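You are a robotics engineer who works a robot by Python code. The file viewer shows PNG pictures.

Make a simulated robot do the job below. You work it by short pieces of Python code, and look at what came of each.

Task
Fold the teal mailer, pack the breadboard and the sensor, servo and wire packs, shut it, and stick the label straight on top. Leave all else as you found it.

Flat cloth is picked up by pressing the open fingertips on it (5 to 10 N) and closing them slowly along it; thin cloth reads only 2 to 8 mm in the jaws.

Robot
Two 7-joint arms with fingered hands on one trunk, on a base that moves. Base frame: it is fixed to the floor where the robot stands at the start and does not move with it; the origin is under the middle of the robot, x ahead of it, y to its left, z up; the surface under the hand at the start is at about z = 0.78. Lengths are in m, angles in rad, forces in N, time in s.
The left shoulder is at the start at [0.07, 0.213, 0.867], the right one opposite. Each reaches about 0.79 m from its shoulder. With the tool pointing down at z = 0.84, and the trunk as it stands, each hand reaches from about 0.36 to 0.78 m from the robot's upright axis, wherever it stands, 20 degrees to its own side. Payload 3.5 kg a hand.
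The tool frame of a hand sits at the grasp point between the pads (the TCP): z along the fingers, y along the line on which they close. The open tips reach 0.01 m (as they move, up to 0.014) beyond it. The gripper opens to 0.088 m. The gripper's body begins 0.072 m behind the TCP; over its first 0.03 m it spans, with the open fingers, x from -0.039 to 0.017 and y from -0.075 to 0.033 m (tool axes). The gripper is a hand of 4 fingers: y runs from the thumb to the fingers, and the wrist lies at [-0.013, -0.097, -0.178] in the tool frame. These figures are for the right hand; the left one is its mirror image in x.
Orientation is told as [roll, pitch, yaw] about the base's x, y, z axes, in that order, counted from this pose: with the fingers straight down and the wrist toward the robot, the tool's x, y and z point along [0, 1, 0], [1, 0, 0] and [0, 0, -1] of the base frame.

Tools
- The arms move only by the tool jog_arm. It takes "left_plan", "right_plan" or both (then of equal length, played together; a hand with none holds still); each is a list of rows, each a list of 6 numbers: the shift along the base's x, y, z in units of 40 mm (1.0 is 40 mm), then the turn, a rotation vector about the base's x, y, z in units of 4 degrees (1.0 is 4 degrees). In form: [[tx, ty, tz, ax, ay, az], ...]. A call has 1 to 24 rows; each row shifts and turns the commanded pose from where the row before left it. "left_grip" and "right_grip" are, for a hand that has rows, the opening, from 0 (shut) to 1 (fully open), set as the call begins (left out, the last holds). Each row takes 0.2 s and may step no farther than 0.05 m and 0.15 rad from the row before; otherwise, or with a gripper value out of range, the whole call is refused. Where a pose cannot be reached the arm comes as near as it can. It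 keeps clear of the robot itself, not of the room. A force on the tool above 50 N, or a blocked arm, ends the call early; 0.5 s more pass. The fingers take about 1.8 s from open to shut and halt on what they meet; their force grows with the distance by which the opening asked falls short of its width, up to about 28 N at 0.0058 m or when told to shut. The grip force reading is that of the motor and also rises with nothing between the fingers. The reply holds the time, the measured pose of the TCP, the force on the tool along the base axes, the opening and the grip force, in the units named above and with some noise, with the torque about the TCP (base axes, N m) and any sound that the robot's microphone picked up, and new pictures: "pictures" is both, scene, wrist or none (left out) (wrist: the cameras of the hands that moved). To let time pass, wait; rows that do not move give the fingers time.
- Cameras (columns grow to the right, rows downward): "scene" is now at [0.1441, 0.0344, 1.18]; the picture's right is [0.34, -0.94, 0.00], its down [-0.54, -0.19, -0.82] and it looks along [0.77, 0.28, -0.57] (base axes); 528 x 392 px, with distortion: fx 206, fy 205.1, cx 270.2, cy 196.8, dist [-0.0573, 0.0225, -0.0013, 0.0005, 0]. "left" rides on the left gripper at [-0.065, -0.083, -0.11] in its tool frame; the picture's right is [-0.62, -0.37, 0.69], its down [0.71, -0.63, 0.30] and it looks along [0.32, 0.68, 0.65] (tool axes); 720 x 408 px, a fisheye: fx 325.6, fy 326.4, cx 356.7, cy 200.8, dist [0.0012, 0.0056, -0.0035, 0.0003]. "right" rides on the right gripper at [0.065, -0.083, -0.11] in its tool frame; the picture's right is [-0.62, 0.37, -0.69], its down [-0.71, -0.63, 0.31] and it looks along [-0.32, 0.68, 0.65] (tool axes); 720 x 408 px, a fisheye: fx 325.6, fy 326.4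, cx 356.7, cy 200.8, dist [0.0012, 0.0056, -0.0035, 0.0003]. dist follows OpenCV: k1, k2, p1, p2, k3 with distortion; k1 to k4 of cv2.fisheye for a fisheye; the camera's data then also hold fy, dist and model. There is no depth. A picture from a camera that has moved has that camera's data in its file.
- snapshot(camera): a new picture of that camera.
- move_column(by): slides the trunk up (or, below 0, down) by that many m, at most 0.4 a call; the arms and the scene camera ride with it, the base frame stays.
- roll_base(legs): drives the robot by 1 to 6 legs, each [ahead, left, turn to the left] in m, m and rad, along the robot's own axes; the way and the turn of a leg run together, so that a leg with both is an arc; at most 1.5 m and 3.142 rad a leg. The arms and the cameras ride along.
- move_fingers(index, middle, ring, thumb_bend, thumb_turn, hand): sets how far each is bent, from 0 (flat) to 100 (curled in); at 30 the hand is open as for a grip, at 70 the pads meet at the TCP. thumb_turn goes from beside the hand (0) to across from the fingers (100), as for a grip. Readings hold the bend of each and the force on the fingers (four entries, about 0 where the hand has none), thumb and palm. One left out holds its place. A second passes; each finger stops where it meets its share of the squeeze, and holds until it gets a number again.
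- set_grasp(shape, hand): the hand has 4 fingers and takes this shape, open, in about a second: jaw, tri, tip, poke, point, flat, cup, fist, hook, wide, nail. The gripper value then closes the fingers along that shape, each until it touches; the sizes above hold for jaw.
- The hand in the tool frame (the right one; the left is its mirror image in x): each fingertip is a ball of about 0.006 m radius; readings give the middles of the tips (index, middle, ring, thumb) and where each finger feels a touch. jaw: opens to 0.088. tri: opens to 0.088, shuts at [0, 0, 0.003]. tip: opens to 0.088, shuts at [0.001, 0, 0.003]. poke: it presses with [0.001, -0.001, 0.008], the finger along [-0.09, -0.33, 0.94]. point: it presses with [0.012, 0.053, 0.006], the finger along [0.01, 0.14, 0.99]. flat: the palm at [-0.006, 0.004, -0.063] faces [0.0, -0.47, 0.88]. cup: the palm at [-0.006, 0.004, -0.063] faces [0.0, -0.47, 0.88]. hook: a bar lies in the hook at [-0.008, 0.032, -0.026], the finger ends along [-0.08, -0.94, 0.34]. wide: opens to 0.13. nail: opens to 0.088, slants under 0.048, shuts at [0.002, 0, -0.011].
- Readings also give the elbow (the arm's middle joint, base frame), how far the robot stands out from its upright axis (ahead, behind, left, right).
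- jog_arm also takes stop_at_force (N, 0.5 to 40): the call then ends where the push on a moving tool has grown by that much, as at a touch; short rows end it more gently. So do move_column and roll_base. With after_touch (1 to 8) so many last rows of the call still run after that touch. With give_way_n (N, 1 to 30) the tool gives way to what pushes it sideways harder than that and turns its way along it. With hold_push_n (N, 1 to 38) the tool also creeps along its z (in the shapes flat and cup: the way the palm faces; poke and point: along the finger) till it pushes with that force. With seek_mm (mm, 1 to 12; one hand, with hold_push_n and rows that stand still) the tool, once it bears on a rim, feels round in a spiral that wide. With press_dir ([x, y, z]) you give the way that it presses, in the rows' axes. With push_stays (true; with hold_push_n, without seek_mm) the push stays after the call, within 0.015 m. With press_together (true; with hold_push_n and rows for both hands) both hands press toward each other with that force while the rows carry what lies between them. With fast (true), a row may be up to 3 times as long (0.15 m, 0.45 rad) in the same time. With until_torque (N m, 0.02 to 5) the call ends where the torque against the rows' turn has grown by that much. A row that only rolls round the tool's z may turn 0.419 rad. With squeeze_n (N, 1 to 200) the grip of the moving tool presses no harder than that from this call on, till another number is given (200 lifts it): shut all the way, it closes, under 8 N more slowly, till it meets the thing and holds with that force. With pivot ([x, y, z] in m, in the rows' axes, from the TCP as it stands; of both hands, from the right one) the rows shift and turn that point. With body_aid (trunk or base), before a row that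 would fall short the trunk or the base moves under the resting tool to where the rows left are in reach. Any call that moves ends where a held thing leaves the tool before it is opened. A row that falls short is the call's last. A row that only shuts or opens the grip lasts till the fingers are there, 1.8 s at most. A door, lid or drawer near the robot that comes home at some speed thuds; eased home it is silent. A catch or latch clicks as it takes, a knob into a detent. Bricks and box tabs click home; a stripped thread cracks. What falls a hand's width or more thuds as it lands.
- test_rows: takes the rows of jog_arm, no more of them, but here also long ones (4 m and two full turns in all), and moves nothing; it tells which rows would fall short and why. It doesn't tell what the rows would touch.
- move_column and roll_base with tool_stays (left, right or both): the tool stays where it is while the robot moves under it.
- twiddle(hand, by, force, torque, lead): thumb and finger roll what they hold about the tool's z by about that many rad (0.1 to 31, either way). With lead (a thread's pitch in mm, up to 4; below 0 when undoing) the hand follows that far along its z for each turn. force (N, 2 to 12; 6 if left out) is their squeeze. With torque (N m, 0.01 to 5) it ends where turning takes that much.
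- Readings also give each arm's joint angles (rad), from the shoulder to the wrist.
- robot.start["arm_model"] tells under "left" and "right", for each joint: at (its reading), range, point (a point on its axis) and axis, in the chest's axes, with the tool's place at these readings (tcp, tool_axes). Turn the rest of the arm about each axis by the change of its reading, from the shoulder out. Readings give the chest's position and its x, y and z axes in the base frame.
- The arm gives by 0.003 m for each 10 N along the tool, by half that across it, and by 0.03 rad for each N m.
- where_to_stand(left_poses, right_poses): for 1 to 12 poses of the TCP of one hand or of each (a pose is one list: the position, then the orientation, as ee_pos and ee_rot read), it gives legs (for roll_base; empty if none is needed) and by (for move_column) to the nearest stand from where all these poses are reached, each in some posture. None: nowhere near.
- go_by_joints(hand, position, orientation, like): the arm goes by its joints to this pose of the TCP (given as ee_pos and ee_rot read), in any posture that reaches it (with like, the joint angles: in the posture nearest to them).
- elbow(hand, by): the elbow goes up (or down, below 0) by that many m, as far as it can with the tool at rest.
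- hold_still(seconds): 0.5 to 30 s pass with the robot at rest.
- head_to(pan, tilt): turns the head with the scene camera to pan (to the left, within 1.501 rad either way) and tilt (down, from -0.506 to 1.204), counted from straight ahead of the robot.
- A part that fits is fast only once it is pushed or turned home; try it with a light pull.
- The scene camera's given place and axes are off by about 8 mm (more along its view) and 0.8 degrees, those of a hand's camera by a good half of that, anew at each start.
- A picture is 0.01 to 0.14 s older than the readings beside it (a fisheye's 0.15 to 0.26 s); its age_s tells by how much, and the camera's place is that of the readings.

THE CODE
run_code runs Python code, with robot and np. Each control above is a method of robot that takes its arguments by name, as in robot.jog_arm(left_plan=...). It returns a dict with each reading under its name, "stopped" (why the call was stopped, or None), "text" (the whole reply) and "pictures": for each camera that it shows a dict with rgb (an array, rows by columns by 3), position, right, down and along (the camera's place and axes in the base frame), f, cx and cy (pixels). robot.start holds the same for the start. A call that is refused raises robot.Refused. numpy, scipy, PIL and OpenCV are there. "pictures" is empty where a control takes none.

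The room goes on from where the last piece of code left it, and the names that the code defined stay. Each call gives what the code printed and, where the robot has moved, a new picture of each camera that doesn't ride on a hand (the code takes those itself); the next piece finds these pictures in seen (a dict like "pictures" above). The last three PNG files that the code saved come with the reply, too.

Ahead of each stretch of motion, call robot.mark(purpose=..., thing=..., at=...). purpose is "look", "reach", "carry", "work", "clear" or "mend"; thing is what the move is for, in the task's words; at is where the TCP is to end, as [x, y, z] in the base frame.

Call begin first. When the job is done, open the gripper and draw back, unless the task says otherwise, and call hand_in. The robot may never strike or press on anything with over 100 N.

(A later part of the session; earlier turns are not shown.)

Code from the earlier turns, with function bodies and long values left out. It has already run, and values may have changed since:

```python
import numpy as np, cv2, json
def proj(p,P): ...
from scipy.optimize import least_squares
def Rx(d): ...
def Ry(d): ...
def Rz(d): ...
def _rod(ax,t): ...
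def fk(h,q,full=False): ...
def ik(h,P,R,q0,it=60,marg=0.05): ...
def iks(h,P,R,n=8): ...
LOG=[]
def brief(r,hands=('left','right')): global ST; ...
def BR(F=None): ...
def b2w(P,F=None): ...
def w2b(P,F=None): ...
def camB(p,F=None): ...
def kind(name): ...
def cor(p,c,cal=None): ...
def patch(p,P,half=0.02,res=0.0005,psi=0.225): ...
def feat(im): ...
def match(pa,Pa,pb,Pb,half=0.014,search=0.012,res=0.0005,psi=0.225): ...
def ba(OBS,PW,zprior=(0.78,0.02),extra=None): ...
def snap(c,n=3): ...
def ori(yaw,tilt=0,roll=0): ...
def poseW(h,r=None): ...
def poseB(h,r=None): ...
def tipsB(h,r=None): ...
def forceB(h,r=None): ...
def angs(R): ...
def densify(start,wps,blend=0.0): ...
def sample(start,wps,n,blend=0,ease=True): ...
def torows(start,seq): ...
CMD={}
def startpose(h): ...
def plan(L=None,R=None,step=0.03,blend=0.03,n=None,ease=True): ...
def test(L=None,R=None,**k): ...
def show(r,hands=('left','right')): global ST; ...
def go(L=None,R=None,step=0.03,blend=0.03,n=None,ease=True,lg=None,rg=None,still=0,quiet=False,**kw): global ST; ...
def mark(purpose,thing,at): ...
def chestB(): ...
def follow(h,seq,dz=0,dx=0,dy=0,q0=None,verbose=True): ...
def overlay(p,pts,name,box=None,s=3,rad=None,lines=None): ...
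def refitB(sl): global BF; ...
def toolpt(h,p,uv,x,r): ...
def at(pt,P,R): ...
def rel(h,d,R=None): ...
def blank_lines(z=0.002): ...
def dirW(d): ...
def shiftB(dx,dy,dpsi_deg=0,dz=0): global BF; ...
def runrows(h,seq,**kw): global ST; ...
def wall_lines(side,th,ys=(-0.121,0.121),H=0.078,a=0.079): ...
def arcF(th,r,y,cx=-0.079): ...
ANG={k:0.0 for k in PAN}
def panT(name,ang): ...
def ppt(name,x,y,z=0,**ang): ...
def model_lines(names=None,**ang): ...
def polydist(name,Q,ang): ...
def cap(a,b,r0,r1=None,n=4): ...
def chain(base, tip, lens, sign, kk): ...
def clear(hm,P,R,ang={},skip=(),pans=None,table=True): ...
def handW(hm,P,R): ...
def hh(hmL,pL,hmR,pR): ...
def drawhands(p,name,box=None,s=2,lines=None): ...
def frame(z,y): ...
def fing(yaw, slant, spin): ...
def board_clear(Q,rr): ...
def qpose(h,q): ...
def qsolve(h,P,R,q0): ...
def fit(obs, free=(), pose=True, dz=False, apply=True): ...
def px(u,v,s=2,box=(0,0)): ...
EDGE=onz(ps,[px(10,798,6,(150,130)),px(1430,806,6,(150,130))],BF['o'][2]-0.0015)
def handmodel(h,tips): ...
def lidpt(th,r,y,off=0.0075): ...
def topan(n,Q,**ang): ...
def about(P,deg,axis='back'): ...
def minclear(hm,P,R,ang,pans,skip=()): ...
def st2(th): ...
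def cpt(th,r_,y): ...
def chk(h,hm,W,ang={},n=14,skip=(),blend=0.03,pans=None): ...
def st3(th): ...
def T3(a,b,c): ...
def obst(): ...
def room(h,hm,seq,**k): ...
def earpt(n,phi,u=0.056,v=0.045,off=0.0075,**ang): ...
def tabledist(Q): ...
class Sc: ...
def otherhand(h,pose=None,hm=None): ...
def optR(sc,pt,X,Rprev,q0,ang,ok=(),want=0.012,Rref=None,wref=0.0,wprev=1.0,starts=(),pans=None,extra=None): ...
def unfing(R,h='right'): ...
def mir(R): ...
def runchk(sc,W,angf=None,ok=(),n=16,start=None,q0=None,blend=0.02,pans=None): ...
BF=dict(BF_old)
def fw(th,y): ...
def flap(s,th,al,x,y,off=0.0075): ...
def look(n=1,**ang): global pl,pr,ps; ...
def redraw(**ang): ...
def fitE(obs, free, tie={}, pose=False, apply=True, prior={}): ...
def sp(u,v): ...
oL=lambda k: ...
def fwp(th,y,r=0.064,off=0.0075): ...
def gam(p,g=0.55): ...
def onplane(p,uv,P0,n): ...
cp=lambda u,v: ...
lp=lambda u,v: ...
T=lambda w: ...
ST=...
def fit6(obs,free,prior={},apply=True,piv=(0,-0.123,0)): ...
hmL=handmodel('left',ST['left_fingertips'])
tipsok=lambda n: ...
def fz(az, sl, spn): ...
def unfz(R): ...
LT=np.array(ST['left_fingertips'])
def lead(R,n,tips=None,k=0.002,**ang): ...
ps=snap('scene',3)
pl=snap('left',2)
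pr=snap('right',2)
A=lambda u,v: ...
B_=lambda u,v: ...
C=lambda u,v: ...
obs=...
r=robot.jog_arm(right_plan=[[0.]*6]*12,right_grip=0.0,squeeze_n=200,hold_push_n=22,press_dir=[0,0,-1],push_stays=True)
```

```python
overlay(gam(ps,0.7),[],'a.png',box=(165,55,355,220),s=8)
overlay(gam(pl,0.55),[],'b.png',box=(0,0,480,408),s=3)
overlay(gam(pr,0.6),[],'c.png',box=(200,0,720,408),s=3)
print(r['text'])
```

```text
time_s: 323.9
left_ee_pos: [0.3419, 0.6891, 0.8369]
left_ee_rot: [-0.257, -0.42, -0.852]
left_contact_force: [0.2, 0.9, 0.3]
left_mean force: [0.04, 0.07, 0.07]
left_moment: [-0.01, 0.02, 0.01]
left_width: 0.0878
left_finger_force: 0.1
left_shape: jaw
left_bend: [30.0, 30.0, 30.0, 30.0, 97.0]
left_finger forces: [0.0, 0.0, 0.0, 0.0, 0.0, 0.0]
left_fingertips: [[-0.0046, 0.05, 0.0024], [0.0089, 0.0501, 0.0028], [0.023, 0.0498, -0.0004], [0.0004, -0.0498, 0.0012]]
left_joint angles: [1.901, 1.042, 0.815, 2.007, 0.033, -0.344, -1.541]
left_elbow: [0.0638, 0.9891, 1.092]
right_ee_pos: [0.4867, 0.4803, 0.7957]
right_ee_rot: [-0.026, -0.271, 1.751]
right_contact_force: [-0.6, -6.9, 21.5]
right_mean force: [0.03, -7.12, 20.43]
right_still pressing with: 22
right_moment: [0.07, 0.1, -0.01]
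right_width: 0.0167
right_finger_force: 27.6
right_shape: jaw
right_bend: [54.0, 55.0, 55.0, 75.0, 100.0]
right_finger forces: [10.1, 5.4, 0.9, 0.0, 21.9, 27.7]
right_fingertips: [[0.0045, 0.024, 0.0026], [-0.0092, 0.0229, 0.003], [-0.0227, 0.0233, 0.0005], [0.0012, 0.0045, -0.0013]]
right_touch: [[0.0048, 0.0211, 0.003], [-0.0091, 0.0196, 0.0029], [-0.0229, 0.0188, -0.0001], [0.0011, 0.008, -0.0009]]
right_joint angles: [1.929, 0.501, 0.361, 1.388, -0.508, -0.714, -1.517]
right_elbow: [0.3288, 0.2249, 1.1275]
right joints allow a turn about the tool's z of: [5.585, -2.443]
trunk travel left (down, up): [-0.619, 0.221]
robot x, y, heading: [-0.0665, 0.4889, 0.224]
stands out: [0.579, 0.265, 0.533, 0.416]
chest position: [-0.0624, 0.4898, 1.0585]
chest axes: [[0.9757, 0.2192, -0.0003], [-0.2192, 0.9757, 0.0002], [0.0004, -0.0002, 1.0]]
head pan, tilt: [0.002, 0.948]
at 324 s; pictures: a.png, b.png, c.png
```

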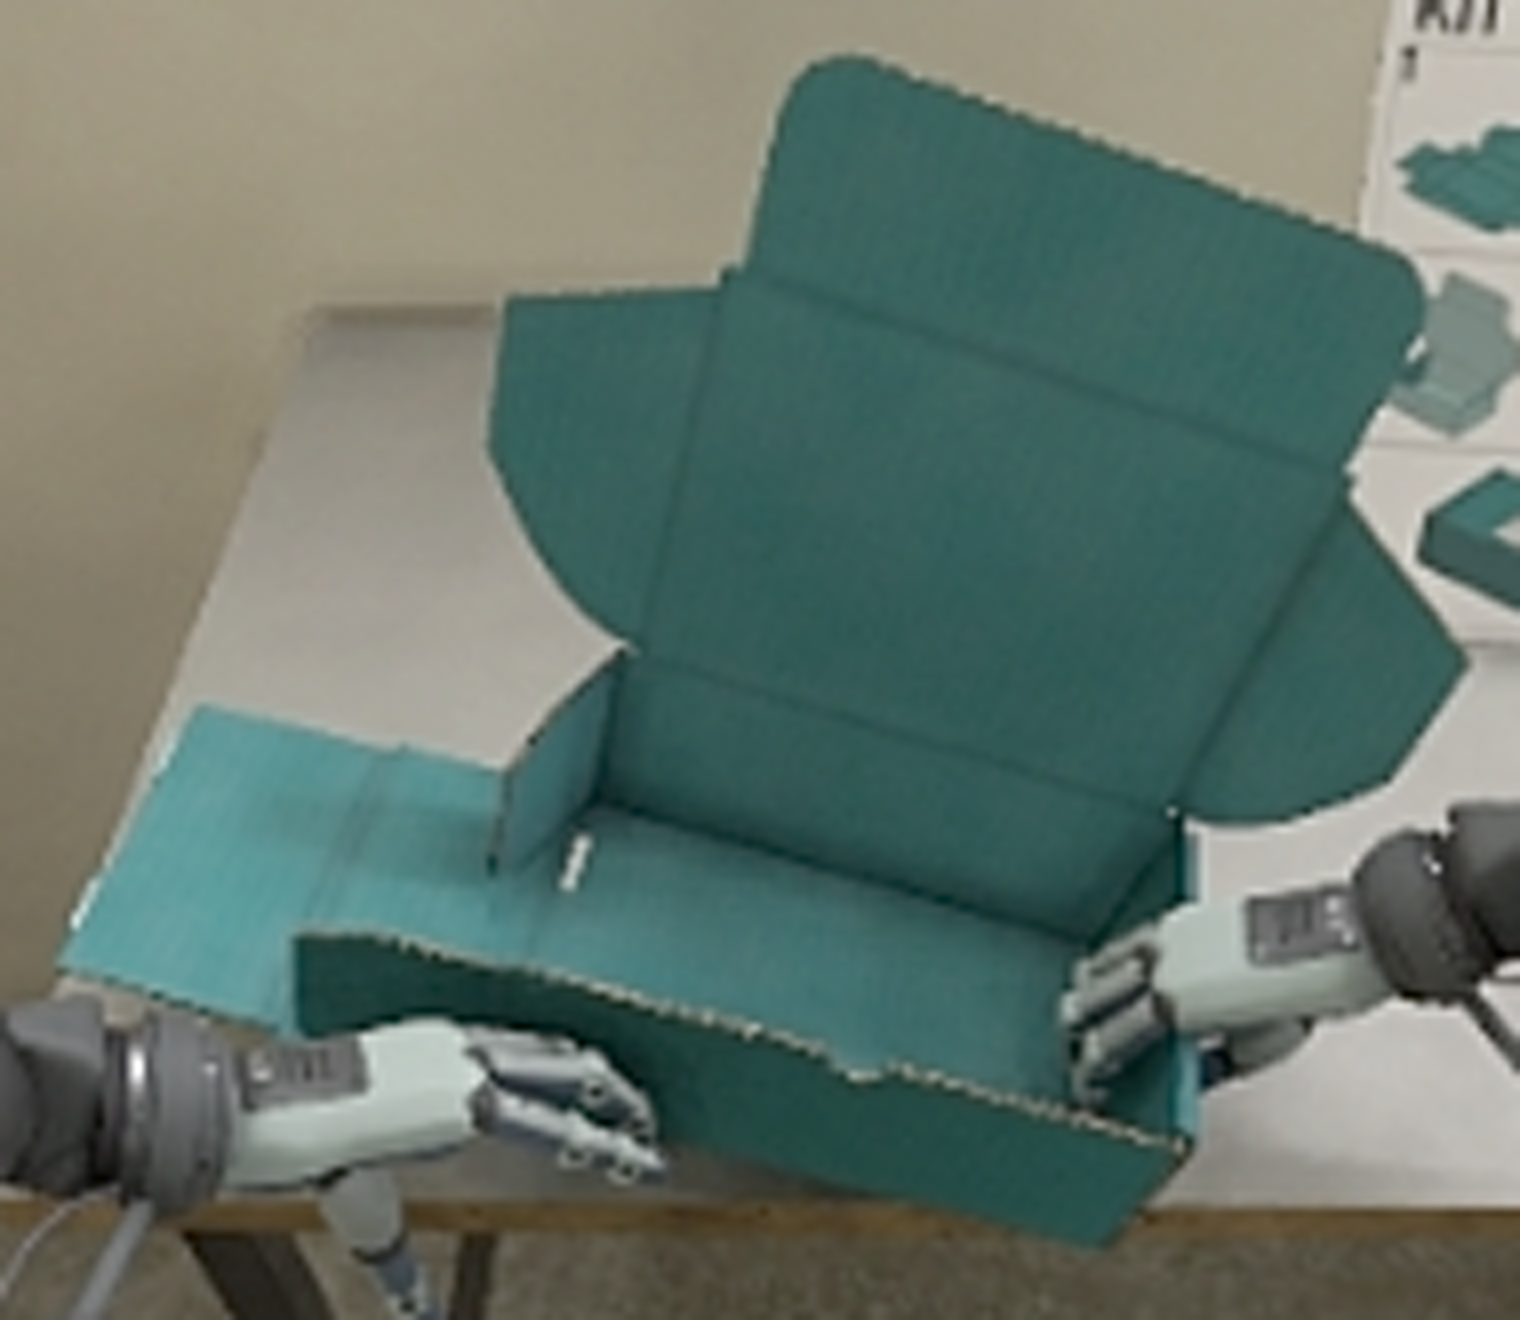

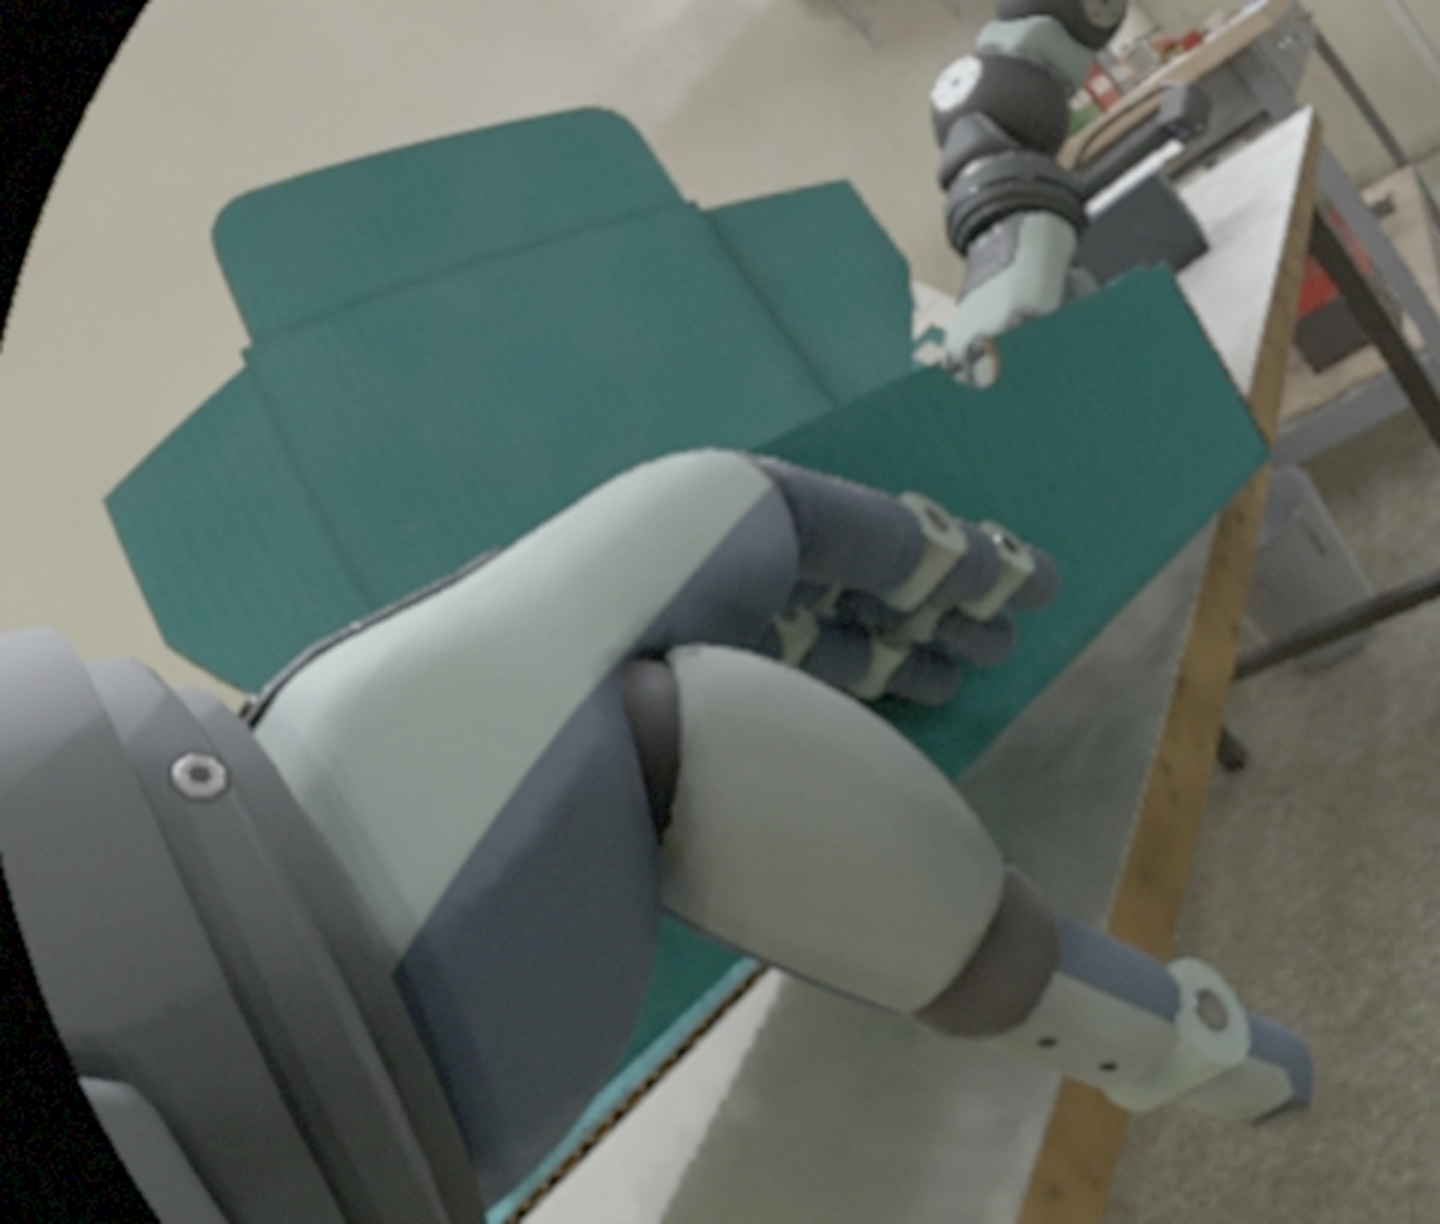

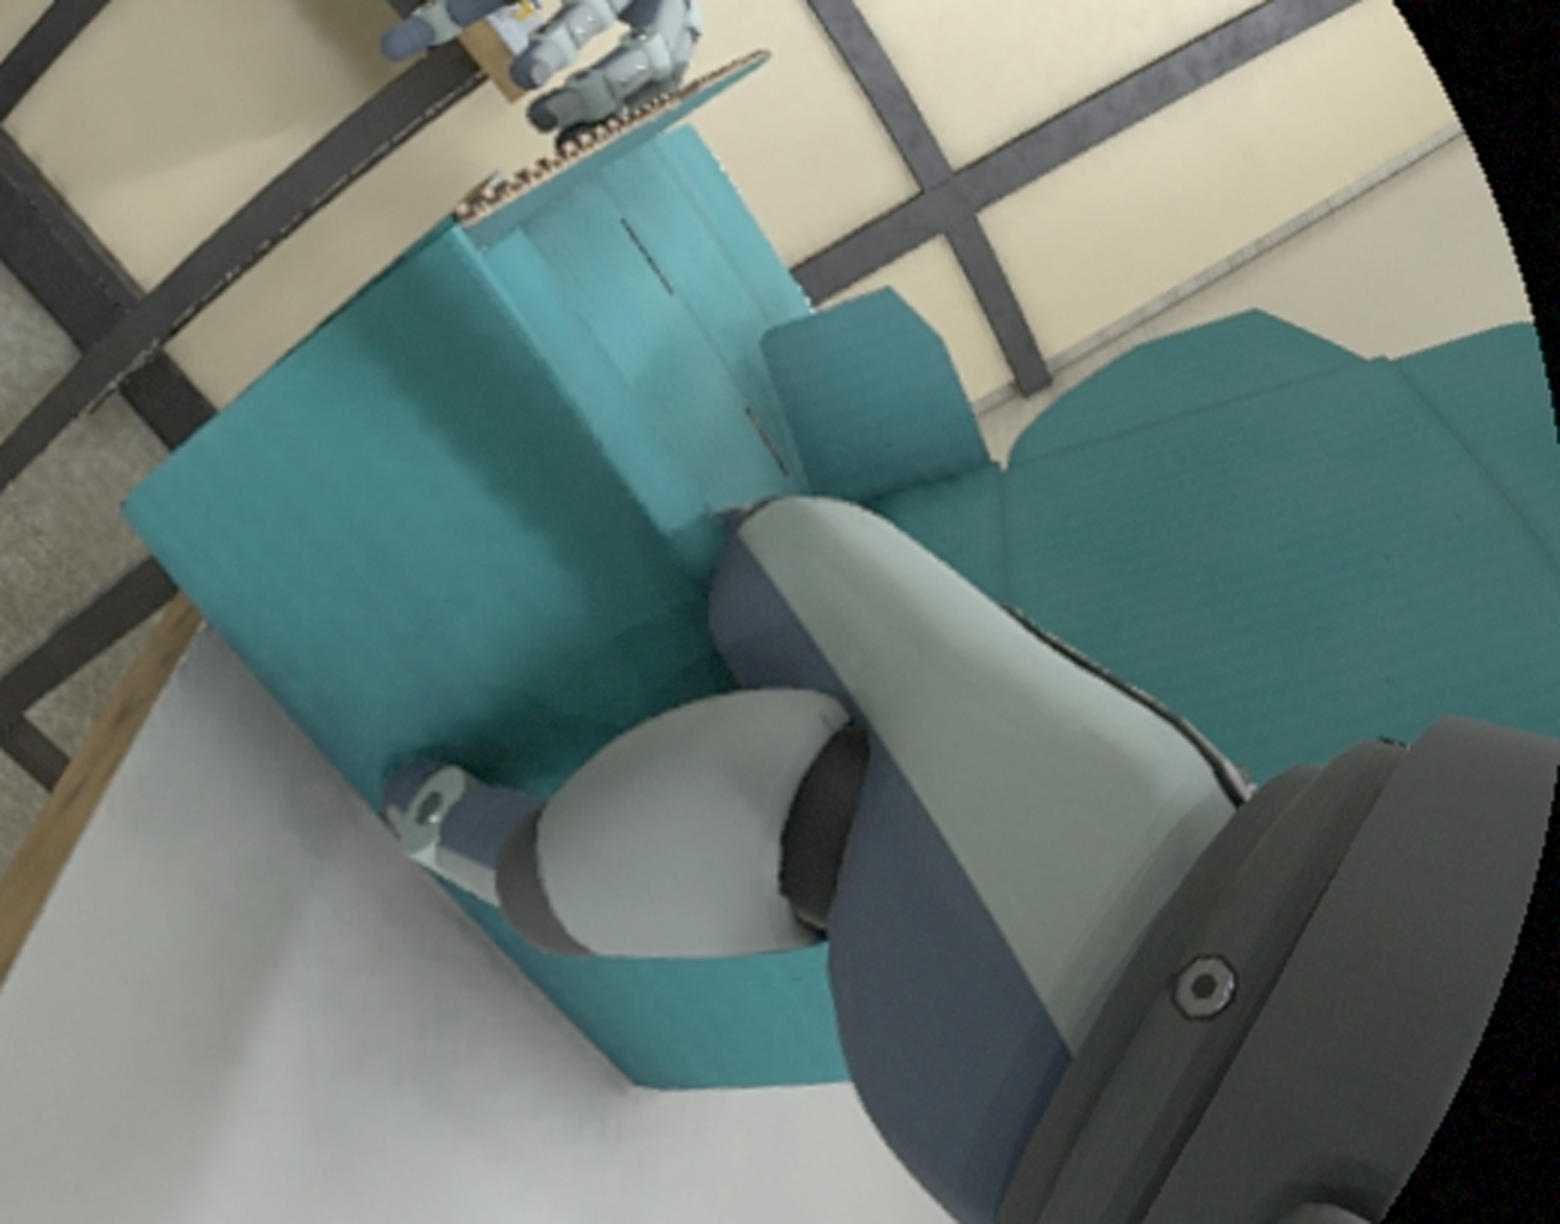

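```python
A=lambda u,v:px(u,v,8,(165,55)); B_=lambda u,v:px(u,v,3,(0,0)); C=lambda u,v:px(u,v,3,(200,0))
obs=[(ps,'lid',(0.31,0.113),A(724,268)),(ps,'lid',(0.31,-0.113),A(1355,478)),(ps,'back',(0.157,0.121),A(622,650)),
(ps,'wingL',(0.281,0.181),A(507,297)),(ps,'wingR',(0.281,-0.181),A(1469,663)),(ps,'base',(0.079,0.121),A(598,798)),
(ps,'inL',(0.073,0.284),A(200,705)),(ps,'inL',(-0.073,0.284),A(58,967)),(ps,'outL',(0.08,0.202),A(400,745)),(ps,'front',(-0.157,-0.121),A(1186,1143)),(ps,'base',(-0.080,-0.123,-0.002),A(1108,1248)),
(ps,'front',(-0.157,0.0),A(865,1062)),(ps,'bearL',(0.082,0.194),A(492,872)),(ps,'fearL',(-0.139,0.194),A(294,935)),(ps,'base',(0.042,0.116),A(577,862)),
(pl,'front',(-0.157,-0.121),B_(1160,268)),(pl,'base',(-0.080,-0.123,-0.002),B_(1268,452)),(pl,'lid',(0.31,-0.113),B_(696,202)),(pl,'lid',(0.31,0.113),B_(243,351)),(pl,'wingR',(0.281,-0.181),B_(848,180)),(pl,'wingL',(0.281,0.181),B_(104,499)),(pl,'front',(-0.157,0.0),B_(965,352)),
(pr,'base',(-0.080,-0.124,-0.002),C(125,510)),(pr,'outR',(-0.08,-0.202),C(455,220)),(pr,'bearL',(0.139,0.194),C(888,287)),(pr,'bearL',(0.151,0.172),C(940,336)),(pr,'bearL',(0.082,0.194),C(762,335)),
(pr,'base',(0.080,-0.124,-0.002),C(637,1087)),(pr,'lid',(0.31,0.113),C(1385,356)),(pr,'wingL',(0.281,0.181),C(1256,309)),(pr,'back',(0.157,0.121),C(992,461)),(pr,'base',(-0.042,0.116),C(648,256)),(pr,'base',(0.042,0.116),C(767,440)),(pr,'inL',(-0.073,0.284),C(690,125))]
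TILT=[0,0]
def fit7(obs,free,prior={},apply=True,piv=(0,-0.123,0),pz=0.001,pp=1.0):
    # full 6-dof fit; the frame stays planar, TILT/ZOFF hold roll,pitch and lift about piv
    global TILT,ZOFF
    piv=np.array(piv)
    def f(x):
        ang=dict(zip(free,x[6:])); Rm=Rz(x[2]); Rt=Rx(x[3])@Ry(x[4]); res=[]
        T=lambda n,a:b2w(Rm@(Rt@(ppt(n,a[0],a[1],a[2] if len(a)>2 else 0,**ang)-piv)+piv)+[x[0],x[1],x[5]])
        for o in obs: res+=list((proj(o[0],T(o[1],o[2]))-o[3])*(1.5 if o[0]['model']!='fisheye' else 1))
        return np.r_[res,x[4]/pp,x[5]/pz,[(ang[k]-v)/s_ for k,(v,s_) in prior.items()]]
    s=least_squares(f,np.r_[0,0,0,0,0,0,[ANG[k] for k in free]],x_scale=np.r_[.001,.001,.5,.5,.5,.001,np.ones(len(free))],loss='soft_l1',f_scale=2); x=s.x
    print('shift',x[:2].round(4),'turn %.2f roll %.2f pitch %.2f z %.4f'%tuple(x[2:6]),dict(zip(free,x[6:].round(1).tolist())),'res',s.fun.round(1))
    if apply: shiftB(x[0],x[1],x[2]); ANG.update(dict(zip(free,x[6:]))); TILT=[x[3],x[4]]; ZOFF=x[5]
fit7(obs,['front','back','lid','wingL','wingR','bearL','fearL','outR','outL'],prior={'outL':(0,1),'lid':(0,2)})
PIV=np.array([0,-0.123,0])
def tb(P): return (np.asarray(P,float)-PIV)@(Rx(TILT[0])@Ry(TILT[1])).T+PIV+[0,0,ZOFF]     # box -> planar frame
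def bt(P): return (np.asarray(P,float)-PIV-[0,0,ZOFF])@(Rx(TILT[0])@Ry(TILT[1]))+PIV
print(bt(tipsB('right'))); print(bt(tipsB('left'))); P,R=poseB('right'); print(bt(P+np.array(ST['right_touch'])@R.T)); print(w2b(EDGE))
```

```text
shift [-0.0032  0.0132] turn 0.38 roll 15.14 pitch -0.77 z -0.0010 {'front': 90.7, 'back': 83.1, 'lid': 0.5, 'wingL': 1.1, 'wingR': 31.1, 'bearL': 69.0, 'fearL': 0.7, 'outR': 91.5, 'outL': -0.6} res [ 0.1 -0.7  0.7  0.4 -0.8 -1.1 -0.  -1.9  2.  -1.4 -2.3 -0.3 -0.4 -0.9 -0.4 -0.2 -0.3 -0.4  0.2  0.6 -0.7  1.6 -0.9 -0.9 -0.9  0.9  0.3  0.1  0.1 -0.  -0.1
 -1.9  2.5  1.  -0.7 -2.4 -2.5 -2.7 -1.3 -2.5 -3.2 -4.1 -3.1 -2.1 -4.2  0.2  0.9  1.7  0.9  0.9 -0.2 -0.2 -1.2  0.8 -2.9 -1.6 -3.2  2.  -0.7  1.6  1.2  0.5
 -2.5  0.9 -1.7  1.5 -1.  -0.7 -0.8 -1.  -0.6  0.3]
[[-0.017  -0.1101  0.0153]
 [-0.0033 -0.1102  0.0148]
 [ 0.0102 -0.1088  0.0172]
 [-0.0122 -0.1293  0.019 ]]
[[-0.1106  0.0578  0.0299]
 [-0.0991  0.0628  0.0248]
 [-0.0874  0.0708  0.0219]
 [-0.1598  0.1218 -0.029 ]]
[[-0.0171 -0.113   0.0149]
 [-0.0031 -0.1135  0.0149]
 [ 0.0107 -0.1133  0.0178]
 [-0.0124 -0.1258  0.0187]]
[[-0.1095  0.2984 -0.0015]
 [-0.0304 -0.3365 -0.0015]]
at 324 s; pictures: none, as the robot has not moved
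```

```python
ANG.update(outR=91,brR=65,inR=114)
P0,R0_=poseB('right'); pv=np.array([0,-0.124,-0.002])
WR=[(pv+Rx(-a)@(P0-pv),Rx(-a)@R0_) for a in (7,14)]
print(WR[-1][0],angs(WR[-1][1])); test(R=WR,n=7)
scR=Sc('right',handmodel('right',ST['right_fingertips']))
q,e,mg,D=scR.ev(*WR[-1],np.array(ST['right_joint angles']),{},pans=['lid','wingR','tuck','back','front']); print(q.round(2),e,mg.round(2),scR.worst(D,4))
scL=Sc('left',hmL,otherhand('right',WR[-1]))
ANG['fearL']=0
WF=[]; q=np.array(ST['left_joint angles'])
for phi,o,off in ((-14,(-106,62,0),0.009),(12,(-106,62,0),0.009),(40,(-105,63,3),0.009),(70,(-103,64,8),0.009),(95,(-102,64,14),0.0085),(120,(-103,63,22),0.008),(143,(-105,62,30),0.0075)):
    R=fz(*o); X=earpt('fearL',phi,u=0.057,v=0.054,off=off); P,R=at(lead(R,'fearL',fearL=phi),X,R); WF.append((P+[0,0,0.003],R))
    q,e,mg,D=scL.ev(P,R,q,dict(fearL=max(phi,0)),tipsok('fearL')); 
    print(phi,X.round(3),round(e,4),mg.min().round(2),mg.argmin()+1,scL.worst(D,3),[np.round(topan('fearL',P+R@np.array(t),fearL=max(phi,0))*1000).tolist() for t in LT[:3]],(P+R@LT[3]).round(3))
print(poseB('left')[0],unfz(poseB('left')[1]),WF[0][0])
```

```text
[-0.0109 -0.1339  0.0161] [94.3  1.6 -0.4]
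7 rows: every row is in reach
right fingertips at the last pose, as now bent (base frame): [[0.476, 0.509, 0.786], [0.49, 0.511, 0.786], [0.504, 0.513, 0.789], [0.483, 0.491, 0.79]]
[ 2.04  0.33  0.28  1.43 -0.34 -0.68 -1.47] 2.530275337665538e-06 [0.92 0.73 2.28 1.09 1.12 1.33 1.54] [(9.1, 'table', 'midtip'), (23.7, 'wingR', 'wrist'), (48.4, 'front', 'palm'), (63.3, 'lid', 'palm')]
-14 [-0.101  0.174  0.054] 0.0001 0.46 6 [(0.7, 'table', 'thumbtip'), (11.2, 'fearL', 'ring'), (19.1, 'inL', 'thumbtip')] [[-128.0, 183.0, -50.0], [-130.0, 176.0, -37.0], [-133.0, 174.0, -23.0]] [-0.099  0.264  0.006]
12 [-0.075  0.179  0.054] 0.0001 0.36 6 [(-1.2, 'fearL', 'ring'), (0.4, 'inL', 'thumbtip'), (0.4, 'table', 'thumbtip')] [[-128.0, 181.0, -38.0], [-130.0, 177.0, -24.0], [-133.0, 178.0, -9.0]] [-0.074  0.269  0.006]
40 [-0.049  0.17   0.054] 0.0 0.37 6 [(0.0, 'fearL', 'ring'), (2.1, 'inL', 'thumbtip'), (2.2, 'table', 'thumbtip')] [[-129.0, 165.0, -35.0], [-131.0, 169.0, -21.0], [-133.0, 178.0, -9.0]] [-0.054  0.262  0.008]
70 [-0.028  0.149  0.053] 0.0 0.52 6 [(1.6, 'fearL', 'ring'), (4.6, 'inL', 'thumbtip'), (4.9, 'table', 'thumbtip')] [[-130.0, 153.0, -23.0], [-131.0, 165.0, -14.0], [-133.0, 179.0, -9.0]] [-0.044  0.24   0.01 ]
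95 [-0.021  0.124  0.053] 0.0 0.65 6 [(3.5, 'fearL', 'mid'), (7.0, 'inL', 'thumbtip'), (7.5, 'table', 'thumbtip')] [[-133.0, 166.0, -10.0], [-133.0, 181.0, -8.0], [-134.0, 196.0, -12.0]] [-0.032  0.215  0.013]
120 [-0.025  0.099  0.053] 0.0 0.82 6 [(3.4, 'fearL', 'idx'), (7.0, 'outL', 'thumbtip'), (7.8, 'table', 'thumbtip')] [[-133.0, 177.0, -8.0], [-132.0, 191.0, -14.0], [-133.0, 202.0, -25.0]] [-0.037  0.187  0.013]
143 [-0.038  0.08   0.054] 0.0001 1.0 6 [(3.2, 'fearL', 'idx'), (7.9, 'outL', 'thumbtip'), (9.0, 'table', 'thumbtip')] [[-133.0, 178.0, -8.0], [-131.0, 186.0, -19.0], [-131.0, 191.0, -34.0]] [-0.06   0.166  0.014]
[-0.1335  0.0847  0.0543] [-88.  62.  30.] [-0.1117  0.2226  0.0336]
at 324 s; pictures: scene
```

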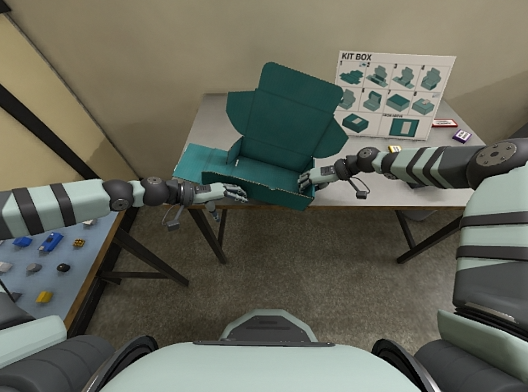

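```python
WF=[]; q=np.array(ST['left_joint angles'])
for phi,o,off in ((-12,(-108,72,0),0.009),(12,(-108,72,0),0.009),(40,(-106,72,0),0.009),(70,(-103,72,3),0.009),(95,(-100,71,8),0.0085),(120,(-96,69,14),0.008),(144,(-92,66,20),0.0075)):
    R=fz(*o); X=earpt('fearL',phi,u=0.058,v=0.052,off=off); P,R=at(lead(R,'fearL',fearL=phi),X,R); WF.append((P+[0,0,0.003],R))
    q,e,mg,D=scL.ev(P,R,q,dict(fearL=max(phi,0)),tipsok('fearL')); 
    print(phi,X.round(3),np.round(angs(R)),round(e,4),mg.min().round(2),mg.argmin()+1,scL.worst(D,3),[np.round(topan('fearL',P+R@np.array(t),fearL=max(phi,0))*1000).tolist() for t in LT[:3]],(P+R@LT[3]).round(3))
Pc,Rc=poseB('left')
W0=[((Pc+WF[0][0])/2+[-0.012,0,0.004],fz(-98,67,15)),WF[0]]
runchk(scL,W0,{},n=10); test(L=W0+WF[1:])
```

```text
-12 [-0.099  0.176  0.052] [-108.   18.    0.] 0.0001 0.57 6 [(9.9, 'fearL', 'ring'), (14.5, 'table', 'thumbtip'), (21.5, 'inL', 'thumbtip')] [[-127.0, 186.0, -48.0], [-128.0, 179.0, -35.0], [-131.0, 176.0, -21.0]] [-0.092  0.273  0.02 ]
12 [-0.075  0.18   0.052] [-108.   18.    0.] 0.0001 0.48 6 [(-1.2, 'fearL', 'ring'), (14.2, 'table', 'thumbtip'), (14.3, 'inL', 'thumbtip')] [[-127.0, 183.0, -38.0], [-128.0, 179.0, -24.0], [-131.0, 179.0, -9.0]] [-0.068  0.276  0.02 ]
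40 [-0.048  0.171  0.052] [-106.   18.    0.] 0.0001 0.45 6 [(-0.9, 'fearL', 'ring'), (13.9, 'inL', 'thumbtip'), (13.9, 'table', 'thumbtip')] [[-127.0, 168.0, -36.0], [-128.0, 172.0, -22.0], [-131.0, 179.0, -9.0]] [-0.045  0.268  0.019]
70 [-0.027  0.149  0.051] [-100.   18.   -1.] 0.0 0.55 6 [(-0.3, 'fearL', 'ring'), (13.9, 'inL', 'thumbtip'), (14.2, 'table', 'thumbtip')] [[-127.0, 155.0, -25.0], [-128.0, 166.0, -15.0], [-131.0, 180.0, -9.0]] [-0.033  0.246  0.02 ]
95 [-0.02   0.124  0.051] [-92.  19.  -3.] 0.0 0.7 6 [(1.5, 'fearL', 'mid'), (14.6, 'inL', 'thumbtip'), (15.2, 'table', 'thumbtip')] [[-130.0, 164.0, -11.0], [-131.0, 179.0, -9.0], [-133.0, 194.0, -11.0]] [-0.026  0.22   0.021]
120 [-0.024  0.099  0.051] [-81.  20.  -5.] 0.0001 0.93 6 [(1.5, 'fearL', 'idx'), (12.6, 'outL', 'thumbtip'), (13.4, 'table', 'thumbtip')] [[-131.0, 178.0, -8.0], [-131.0, 192.0, -14.0], [-133.0, 203.0, -25.0]] [-0.033  0.19   0.019]
144 [-0.038  0.078  0.052] [-70.  22.  -9.] 0.0002 1.1 4 [(1.5, 'fearL', 'idx'), (8.9, 'outL', 'thumbtip'), (9.9, 'table', 'thumbtip')] [[-131.0, 179.0, -7.0], [-131.0, 186.0, -20.0], [-131.0, 190.0, -35.0]] [-0.063  0.165  0.015]
left worst (-2.3, 'front', 'ring') | clr [-2.3, -0.1, 3.3, 7.8, 12.4, 12.0, 11.2, 10.9, 10.5, 10.8] | jm 0.57 err 0.0
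17 rows: every row is in reach
left fingertips at the last pose, as now bent (base frame): [[0.437, 0.689, 0.839], [0.45, 0.693, 0.837], [0.463, 0.7, 0.838], [0.402, 0.774, 0.802]]
at 324 s; pictures: scene
```

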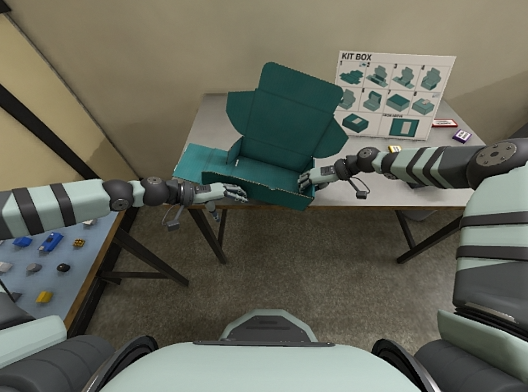

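```python
W0=[(Pc+[-0.018,0.02,0.002],fz(-91,63,26)),((Pc+WF[0][0])/2+[-0.02,0.02,0.004],fz(-100,68,12)),(WF[0][0]+[-0.012,0,0],WF[0][1])]
mark('reach','teal mailer front-left ear',W0[-1][0])
CMD.pop('right',None)
r=go(L=W0,R=WR,n=10,blend=0.02,still=2)
print(r['right_width'],r['right_bend'],r.get('right_mean force'))
look(1)
```

```text
t=326.4 stopped=None
  left [-0.122   0.2243  0.0408] [-107.8   18.4    0.3] F [-0.1  0.9 -0.2] w 0.0878 ff [0.0, 0.0, 0.1, 0.0, 0.0, 0.0] elb [-0.31  0.36  0.34]
  right [-0.0098 -0.1306  0.0161] [94.4  1.5 -0.4] F [-1.  -5.9 21.7] w 0.0094 ff [10.2, 5.8, 2.6, 0.0, 27.8, 15.5] elb [-0.19 -0.33  0.38]
  >> right_touch: [[0.0058, 0.0181, 0.0033], [-0.0089, 0.0182, 0.0029], [-0.0229, 0.0175, 0.0], [0.0015, 0.0091, 0.0009]]
  >> left joints allow a turn about the tool's z of: [1.92, -6.109]
  >> right joints allow a turn about the tool's z of: [3.142, -2.618]
0.0094 [56.0, 57.0, 57.0, 70.0, 100.0] [-0.11, -5.53, 21.55]
at 326 s; pictures: scene, a.png, b.png, c.png
```

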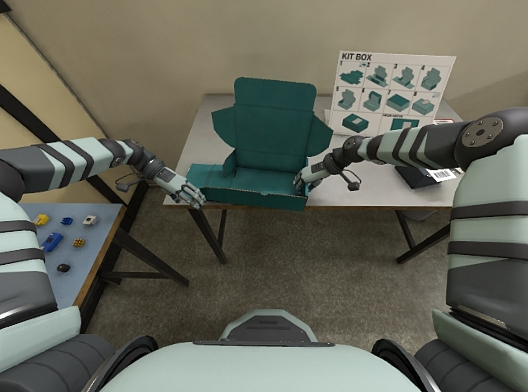

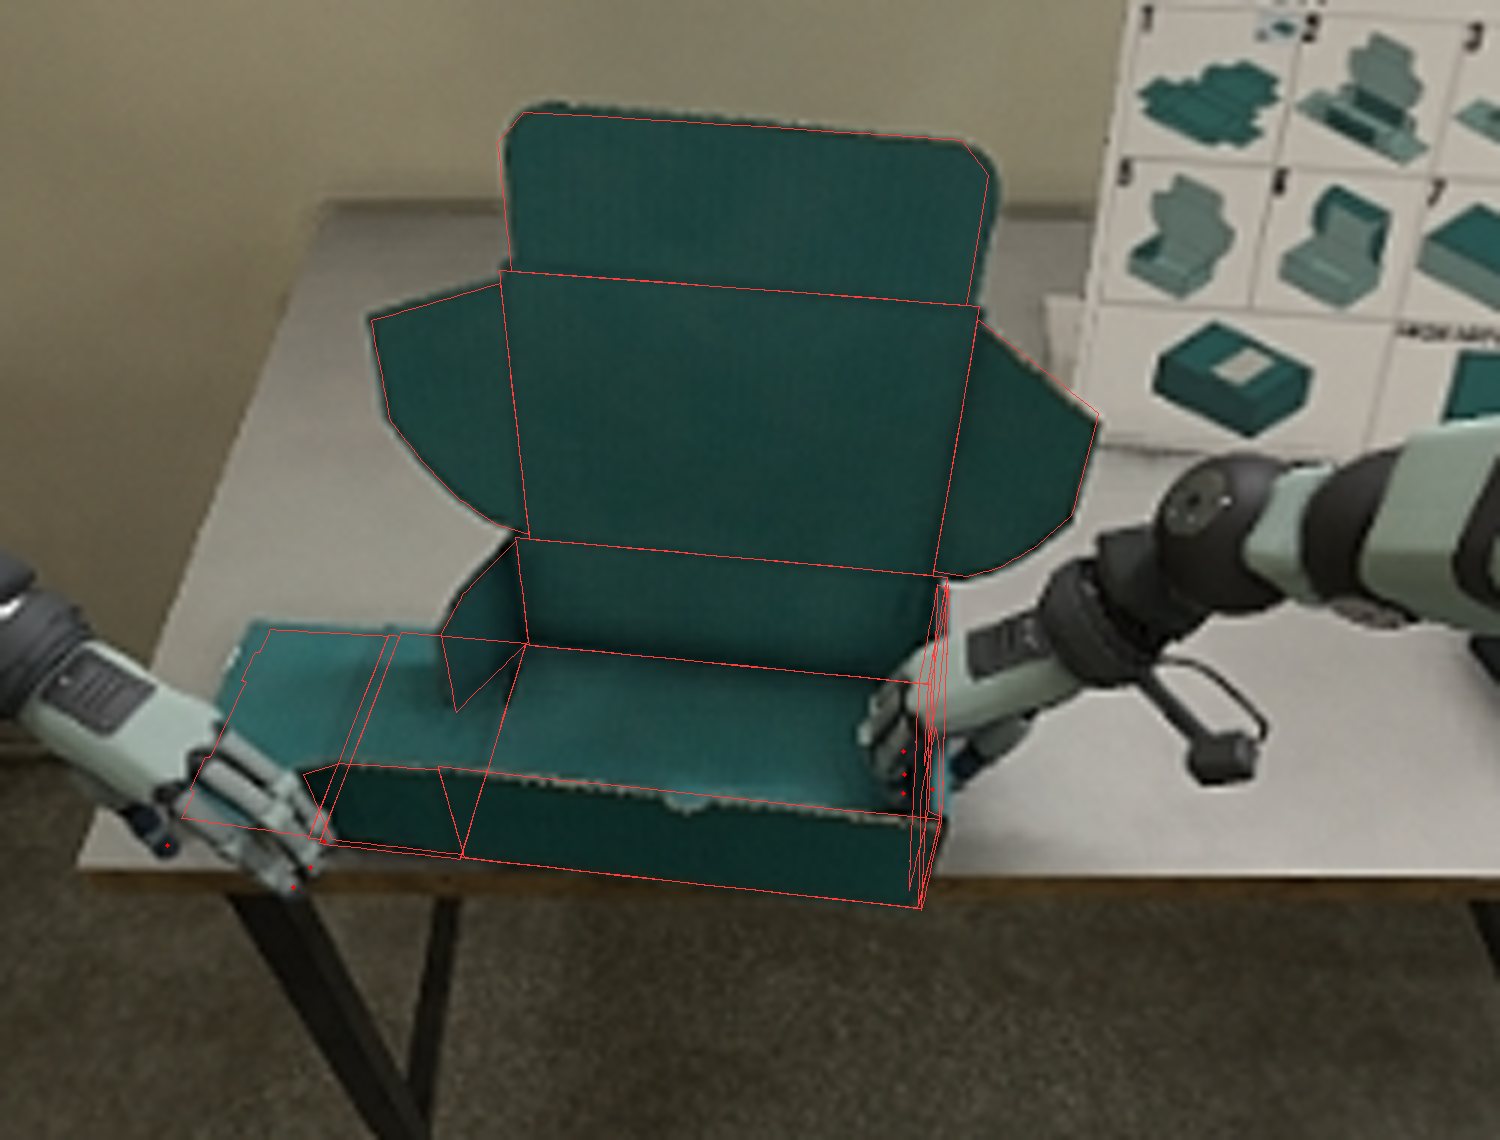

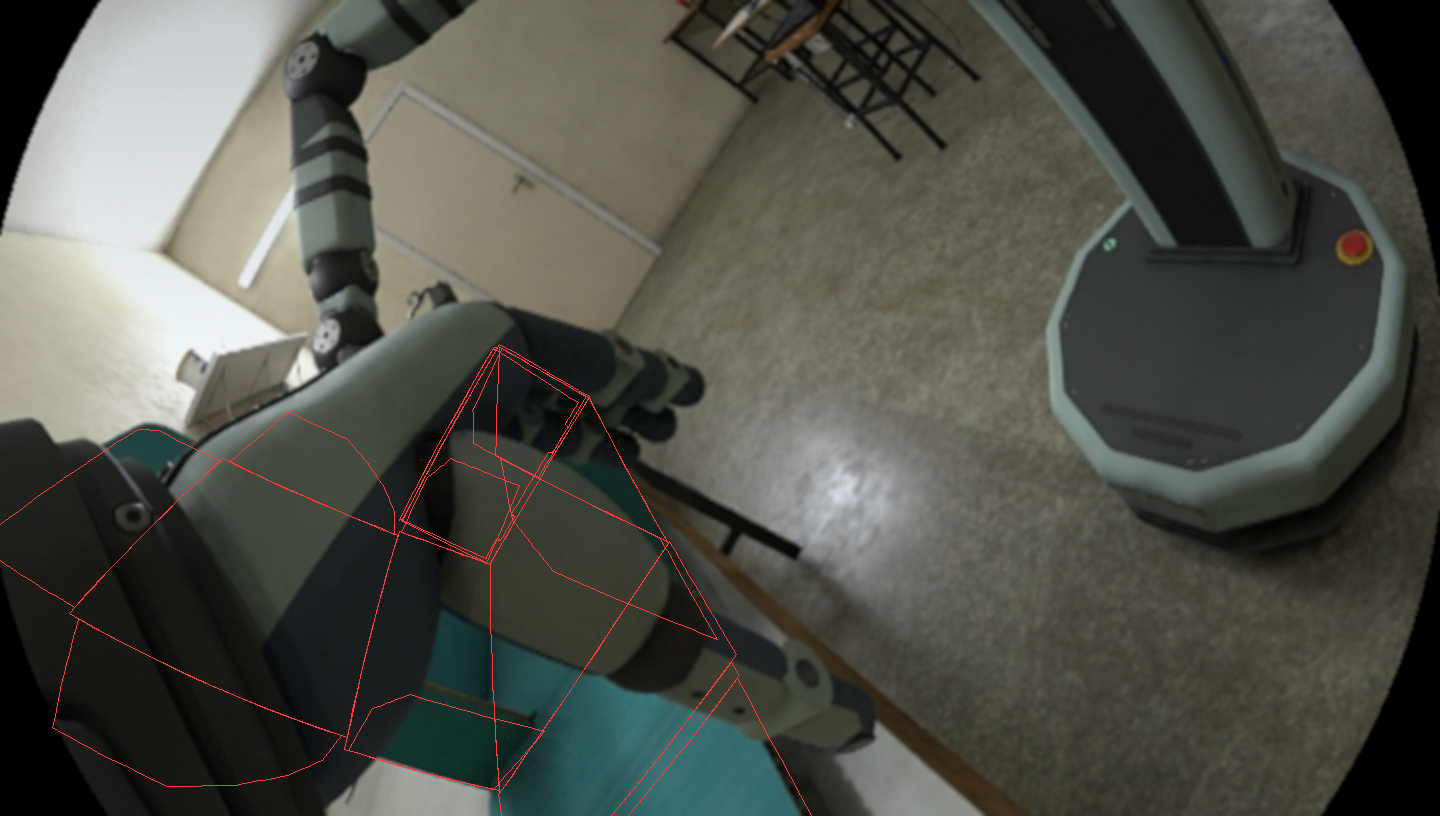

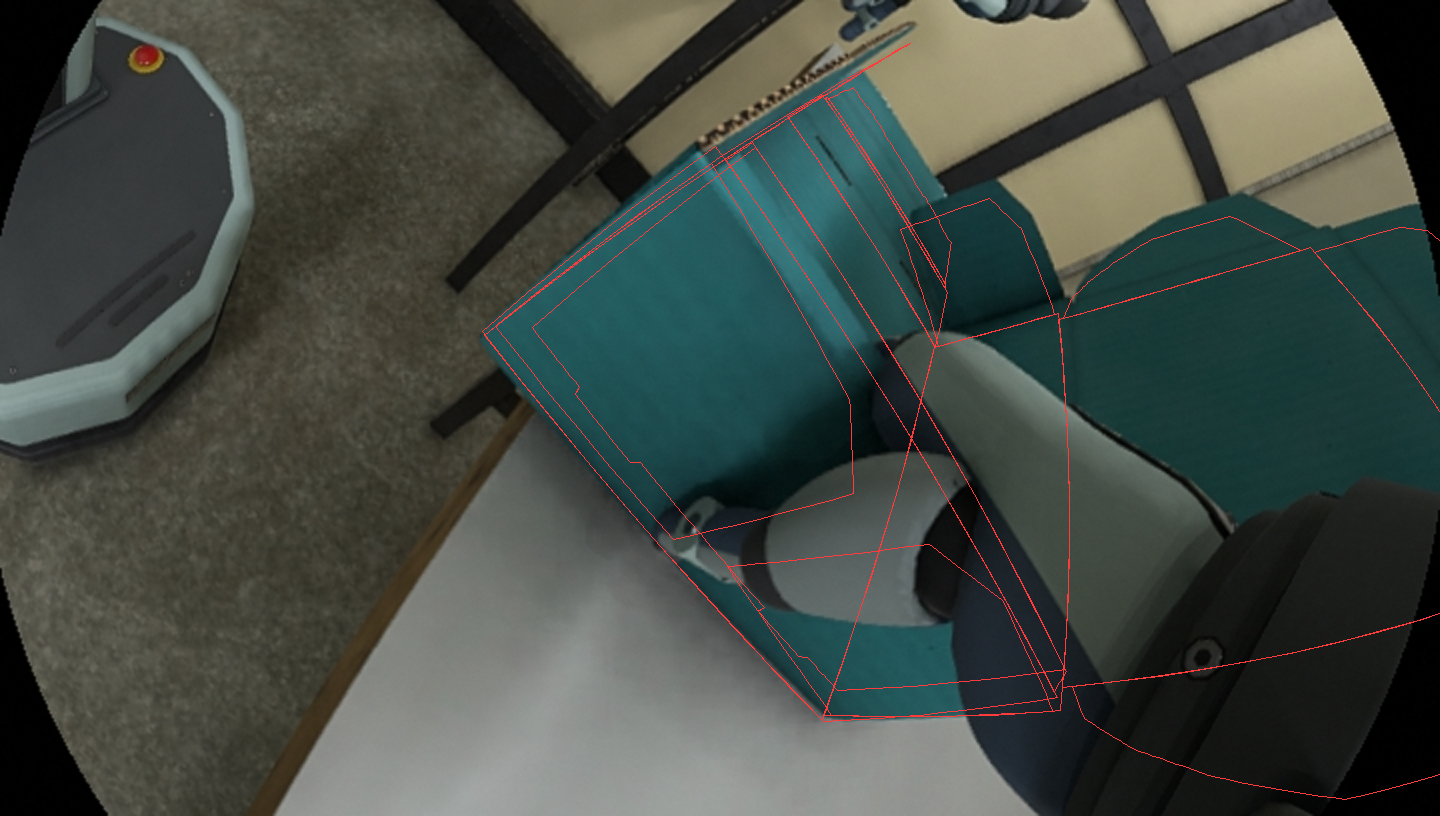

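```python
WF=[(P+[0,0.002,0.003],R) for P,R in WF]
mark('work','teal mailer front-left ear',WF[-1][0])
r=go(L=WF[1:4],step=0.016,blend=0.015)
look(1,fearL=70)
```

```text
t=328.1 stopped=None
  left [-0.044   0.198   0.0446] [-99.7  18.   -0.8] F [-0.9  0.9  0.5] w 0.0878 ff [0.1, 0.1, 0.8, 0.0, 0.0, 0.1] elb [-0.27  0.32  0.3 ]
  >> left_touch: [-, -, [0.027, 0.0528, 0.0049], -]
  >> right_touch: [[0.005, 0.0183, 0.0027], [-0.0095, 0.0176, 0.0028], [-0.0234, 0.0179, -0.0005], [0.001, 0.0094, 0.001]]
  >> left joints allow a turn about the tool's z of: [0.698, -3.665]
at 328 s; pictures: scene, a.png, b.png, c.png
```

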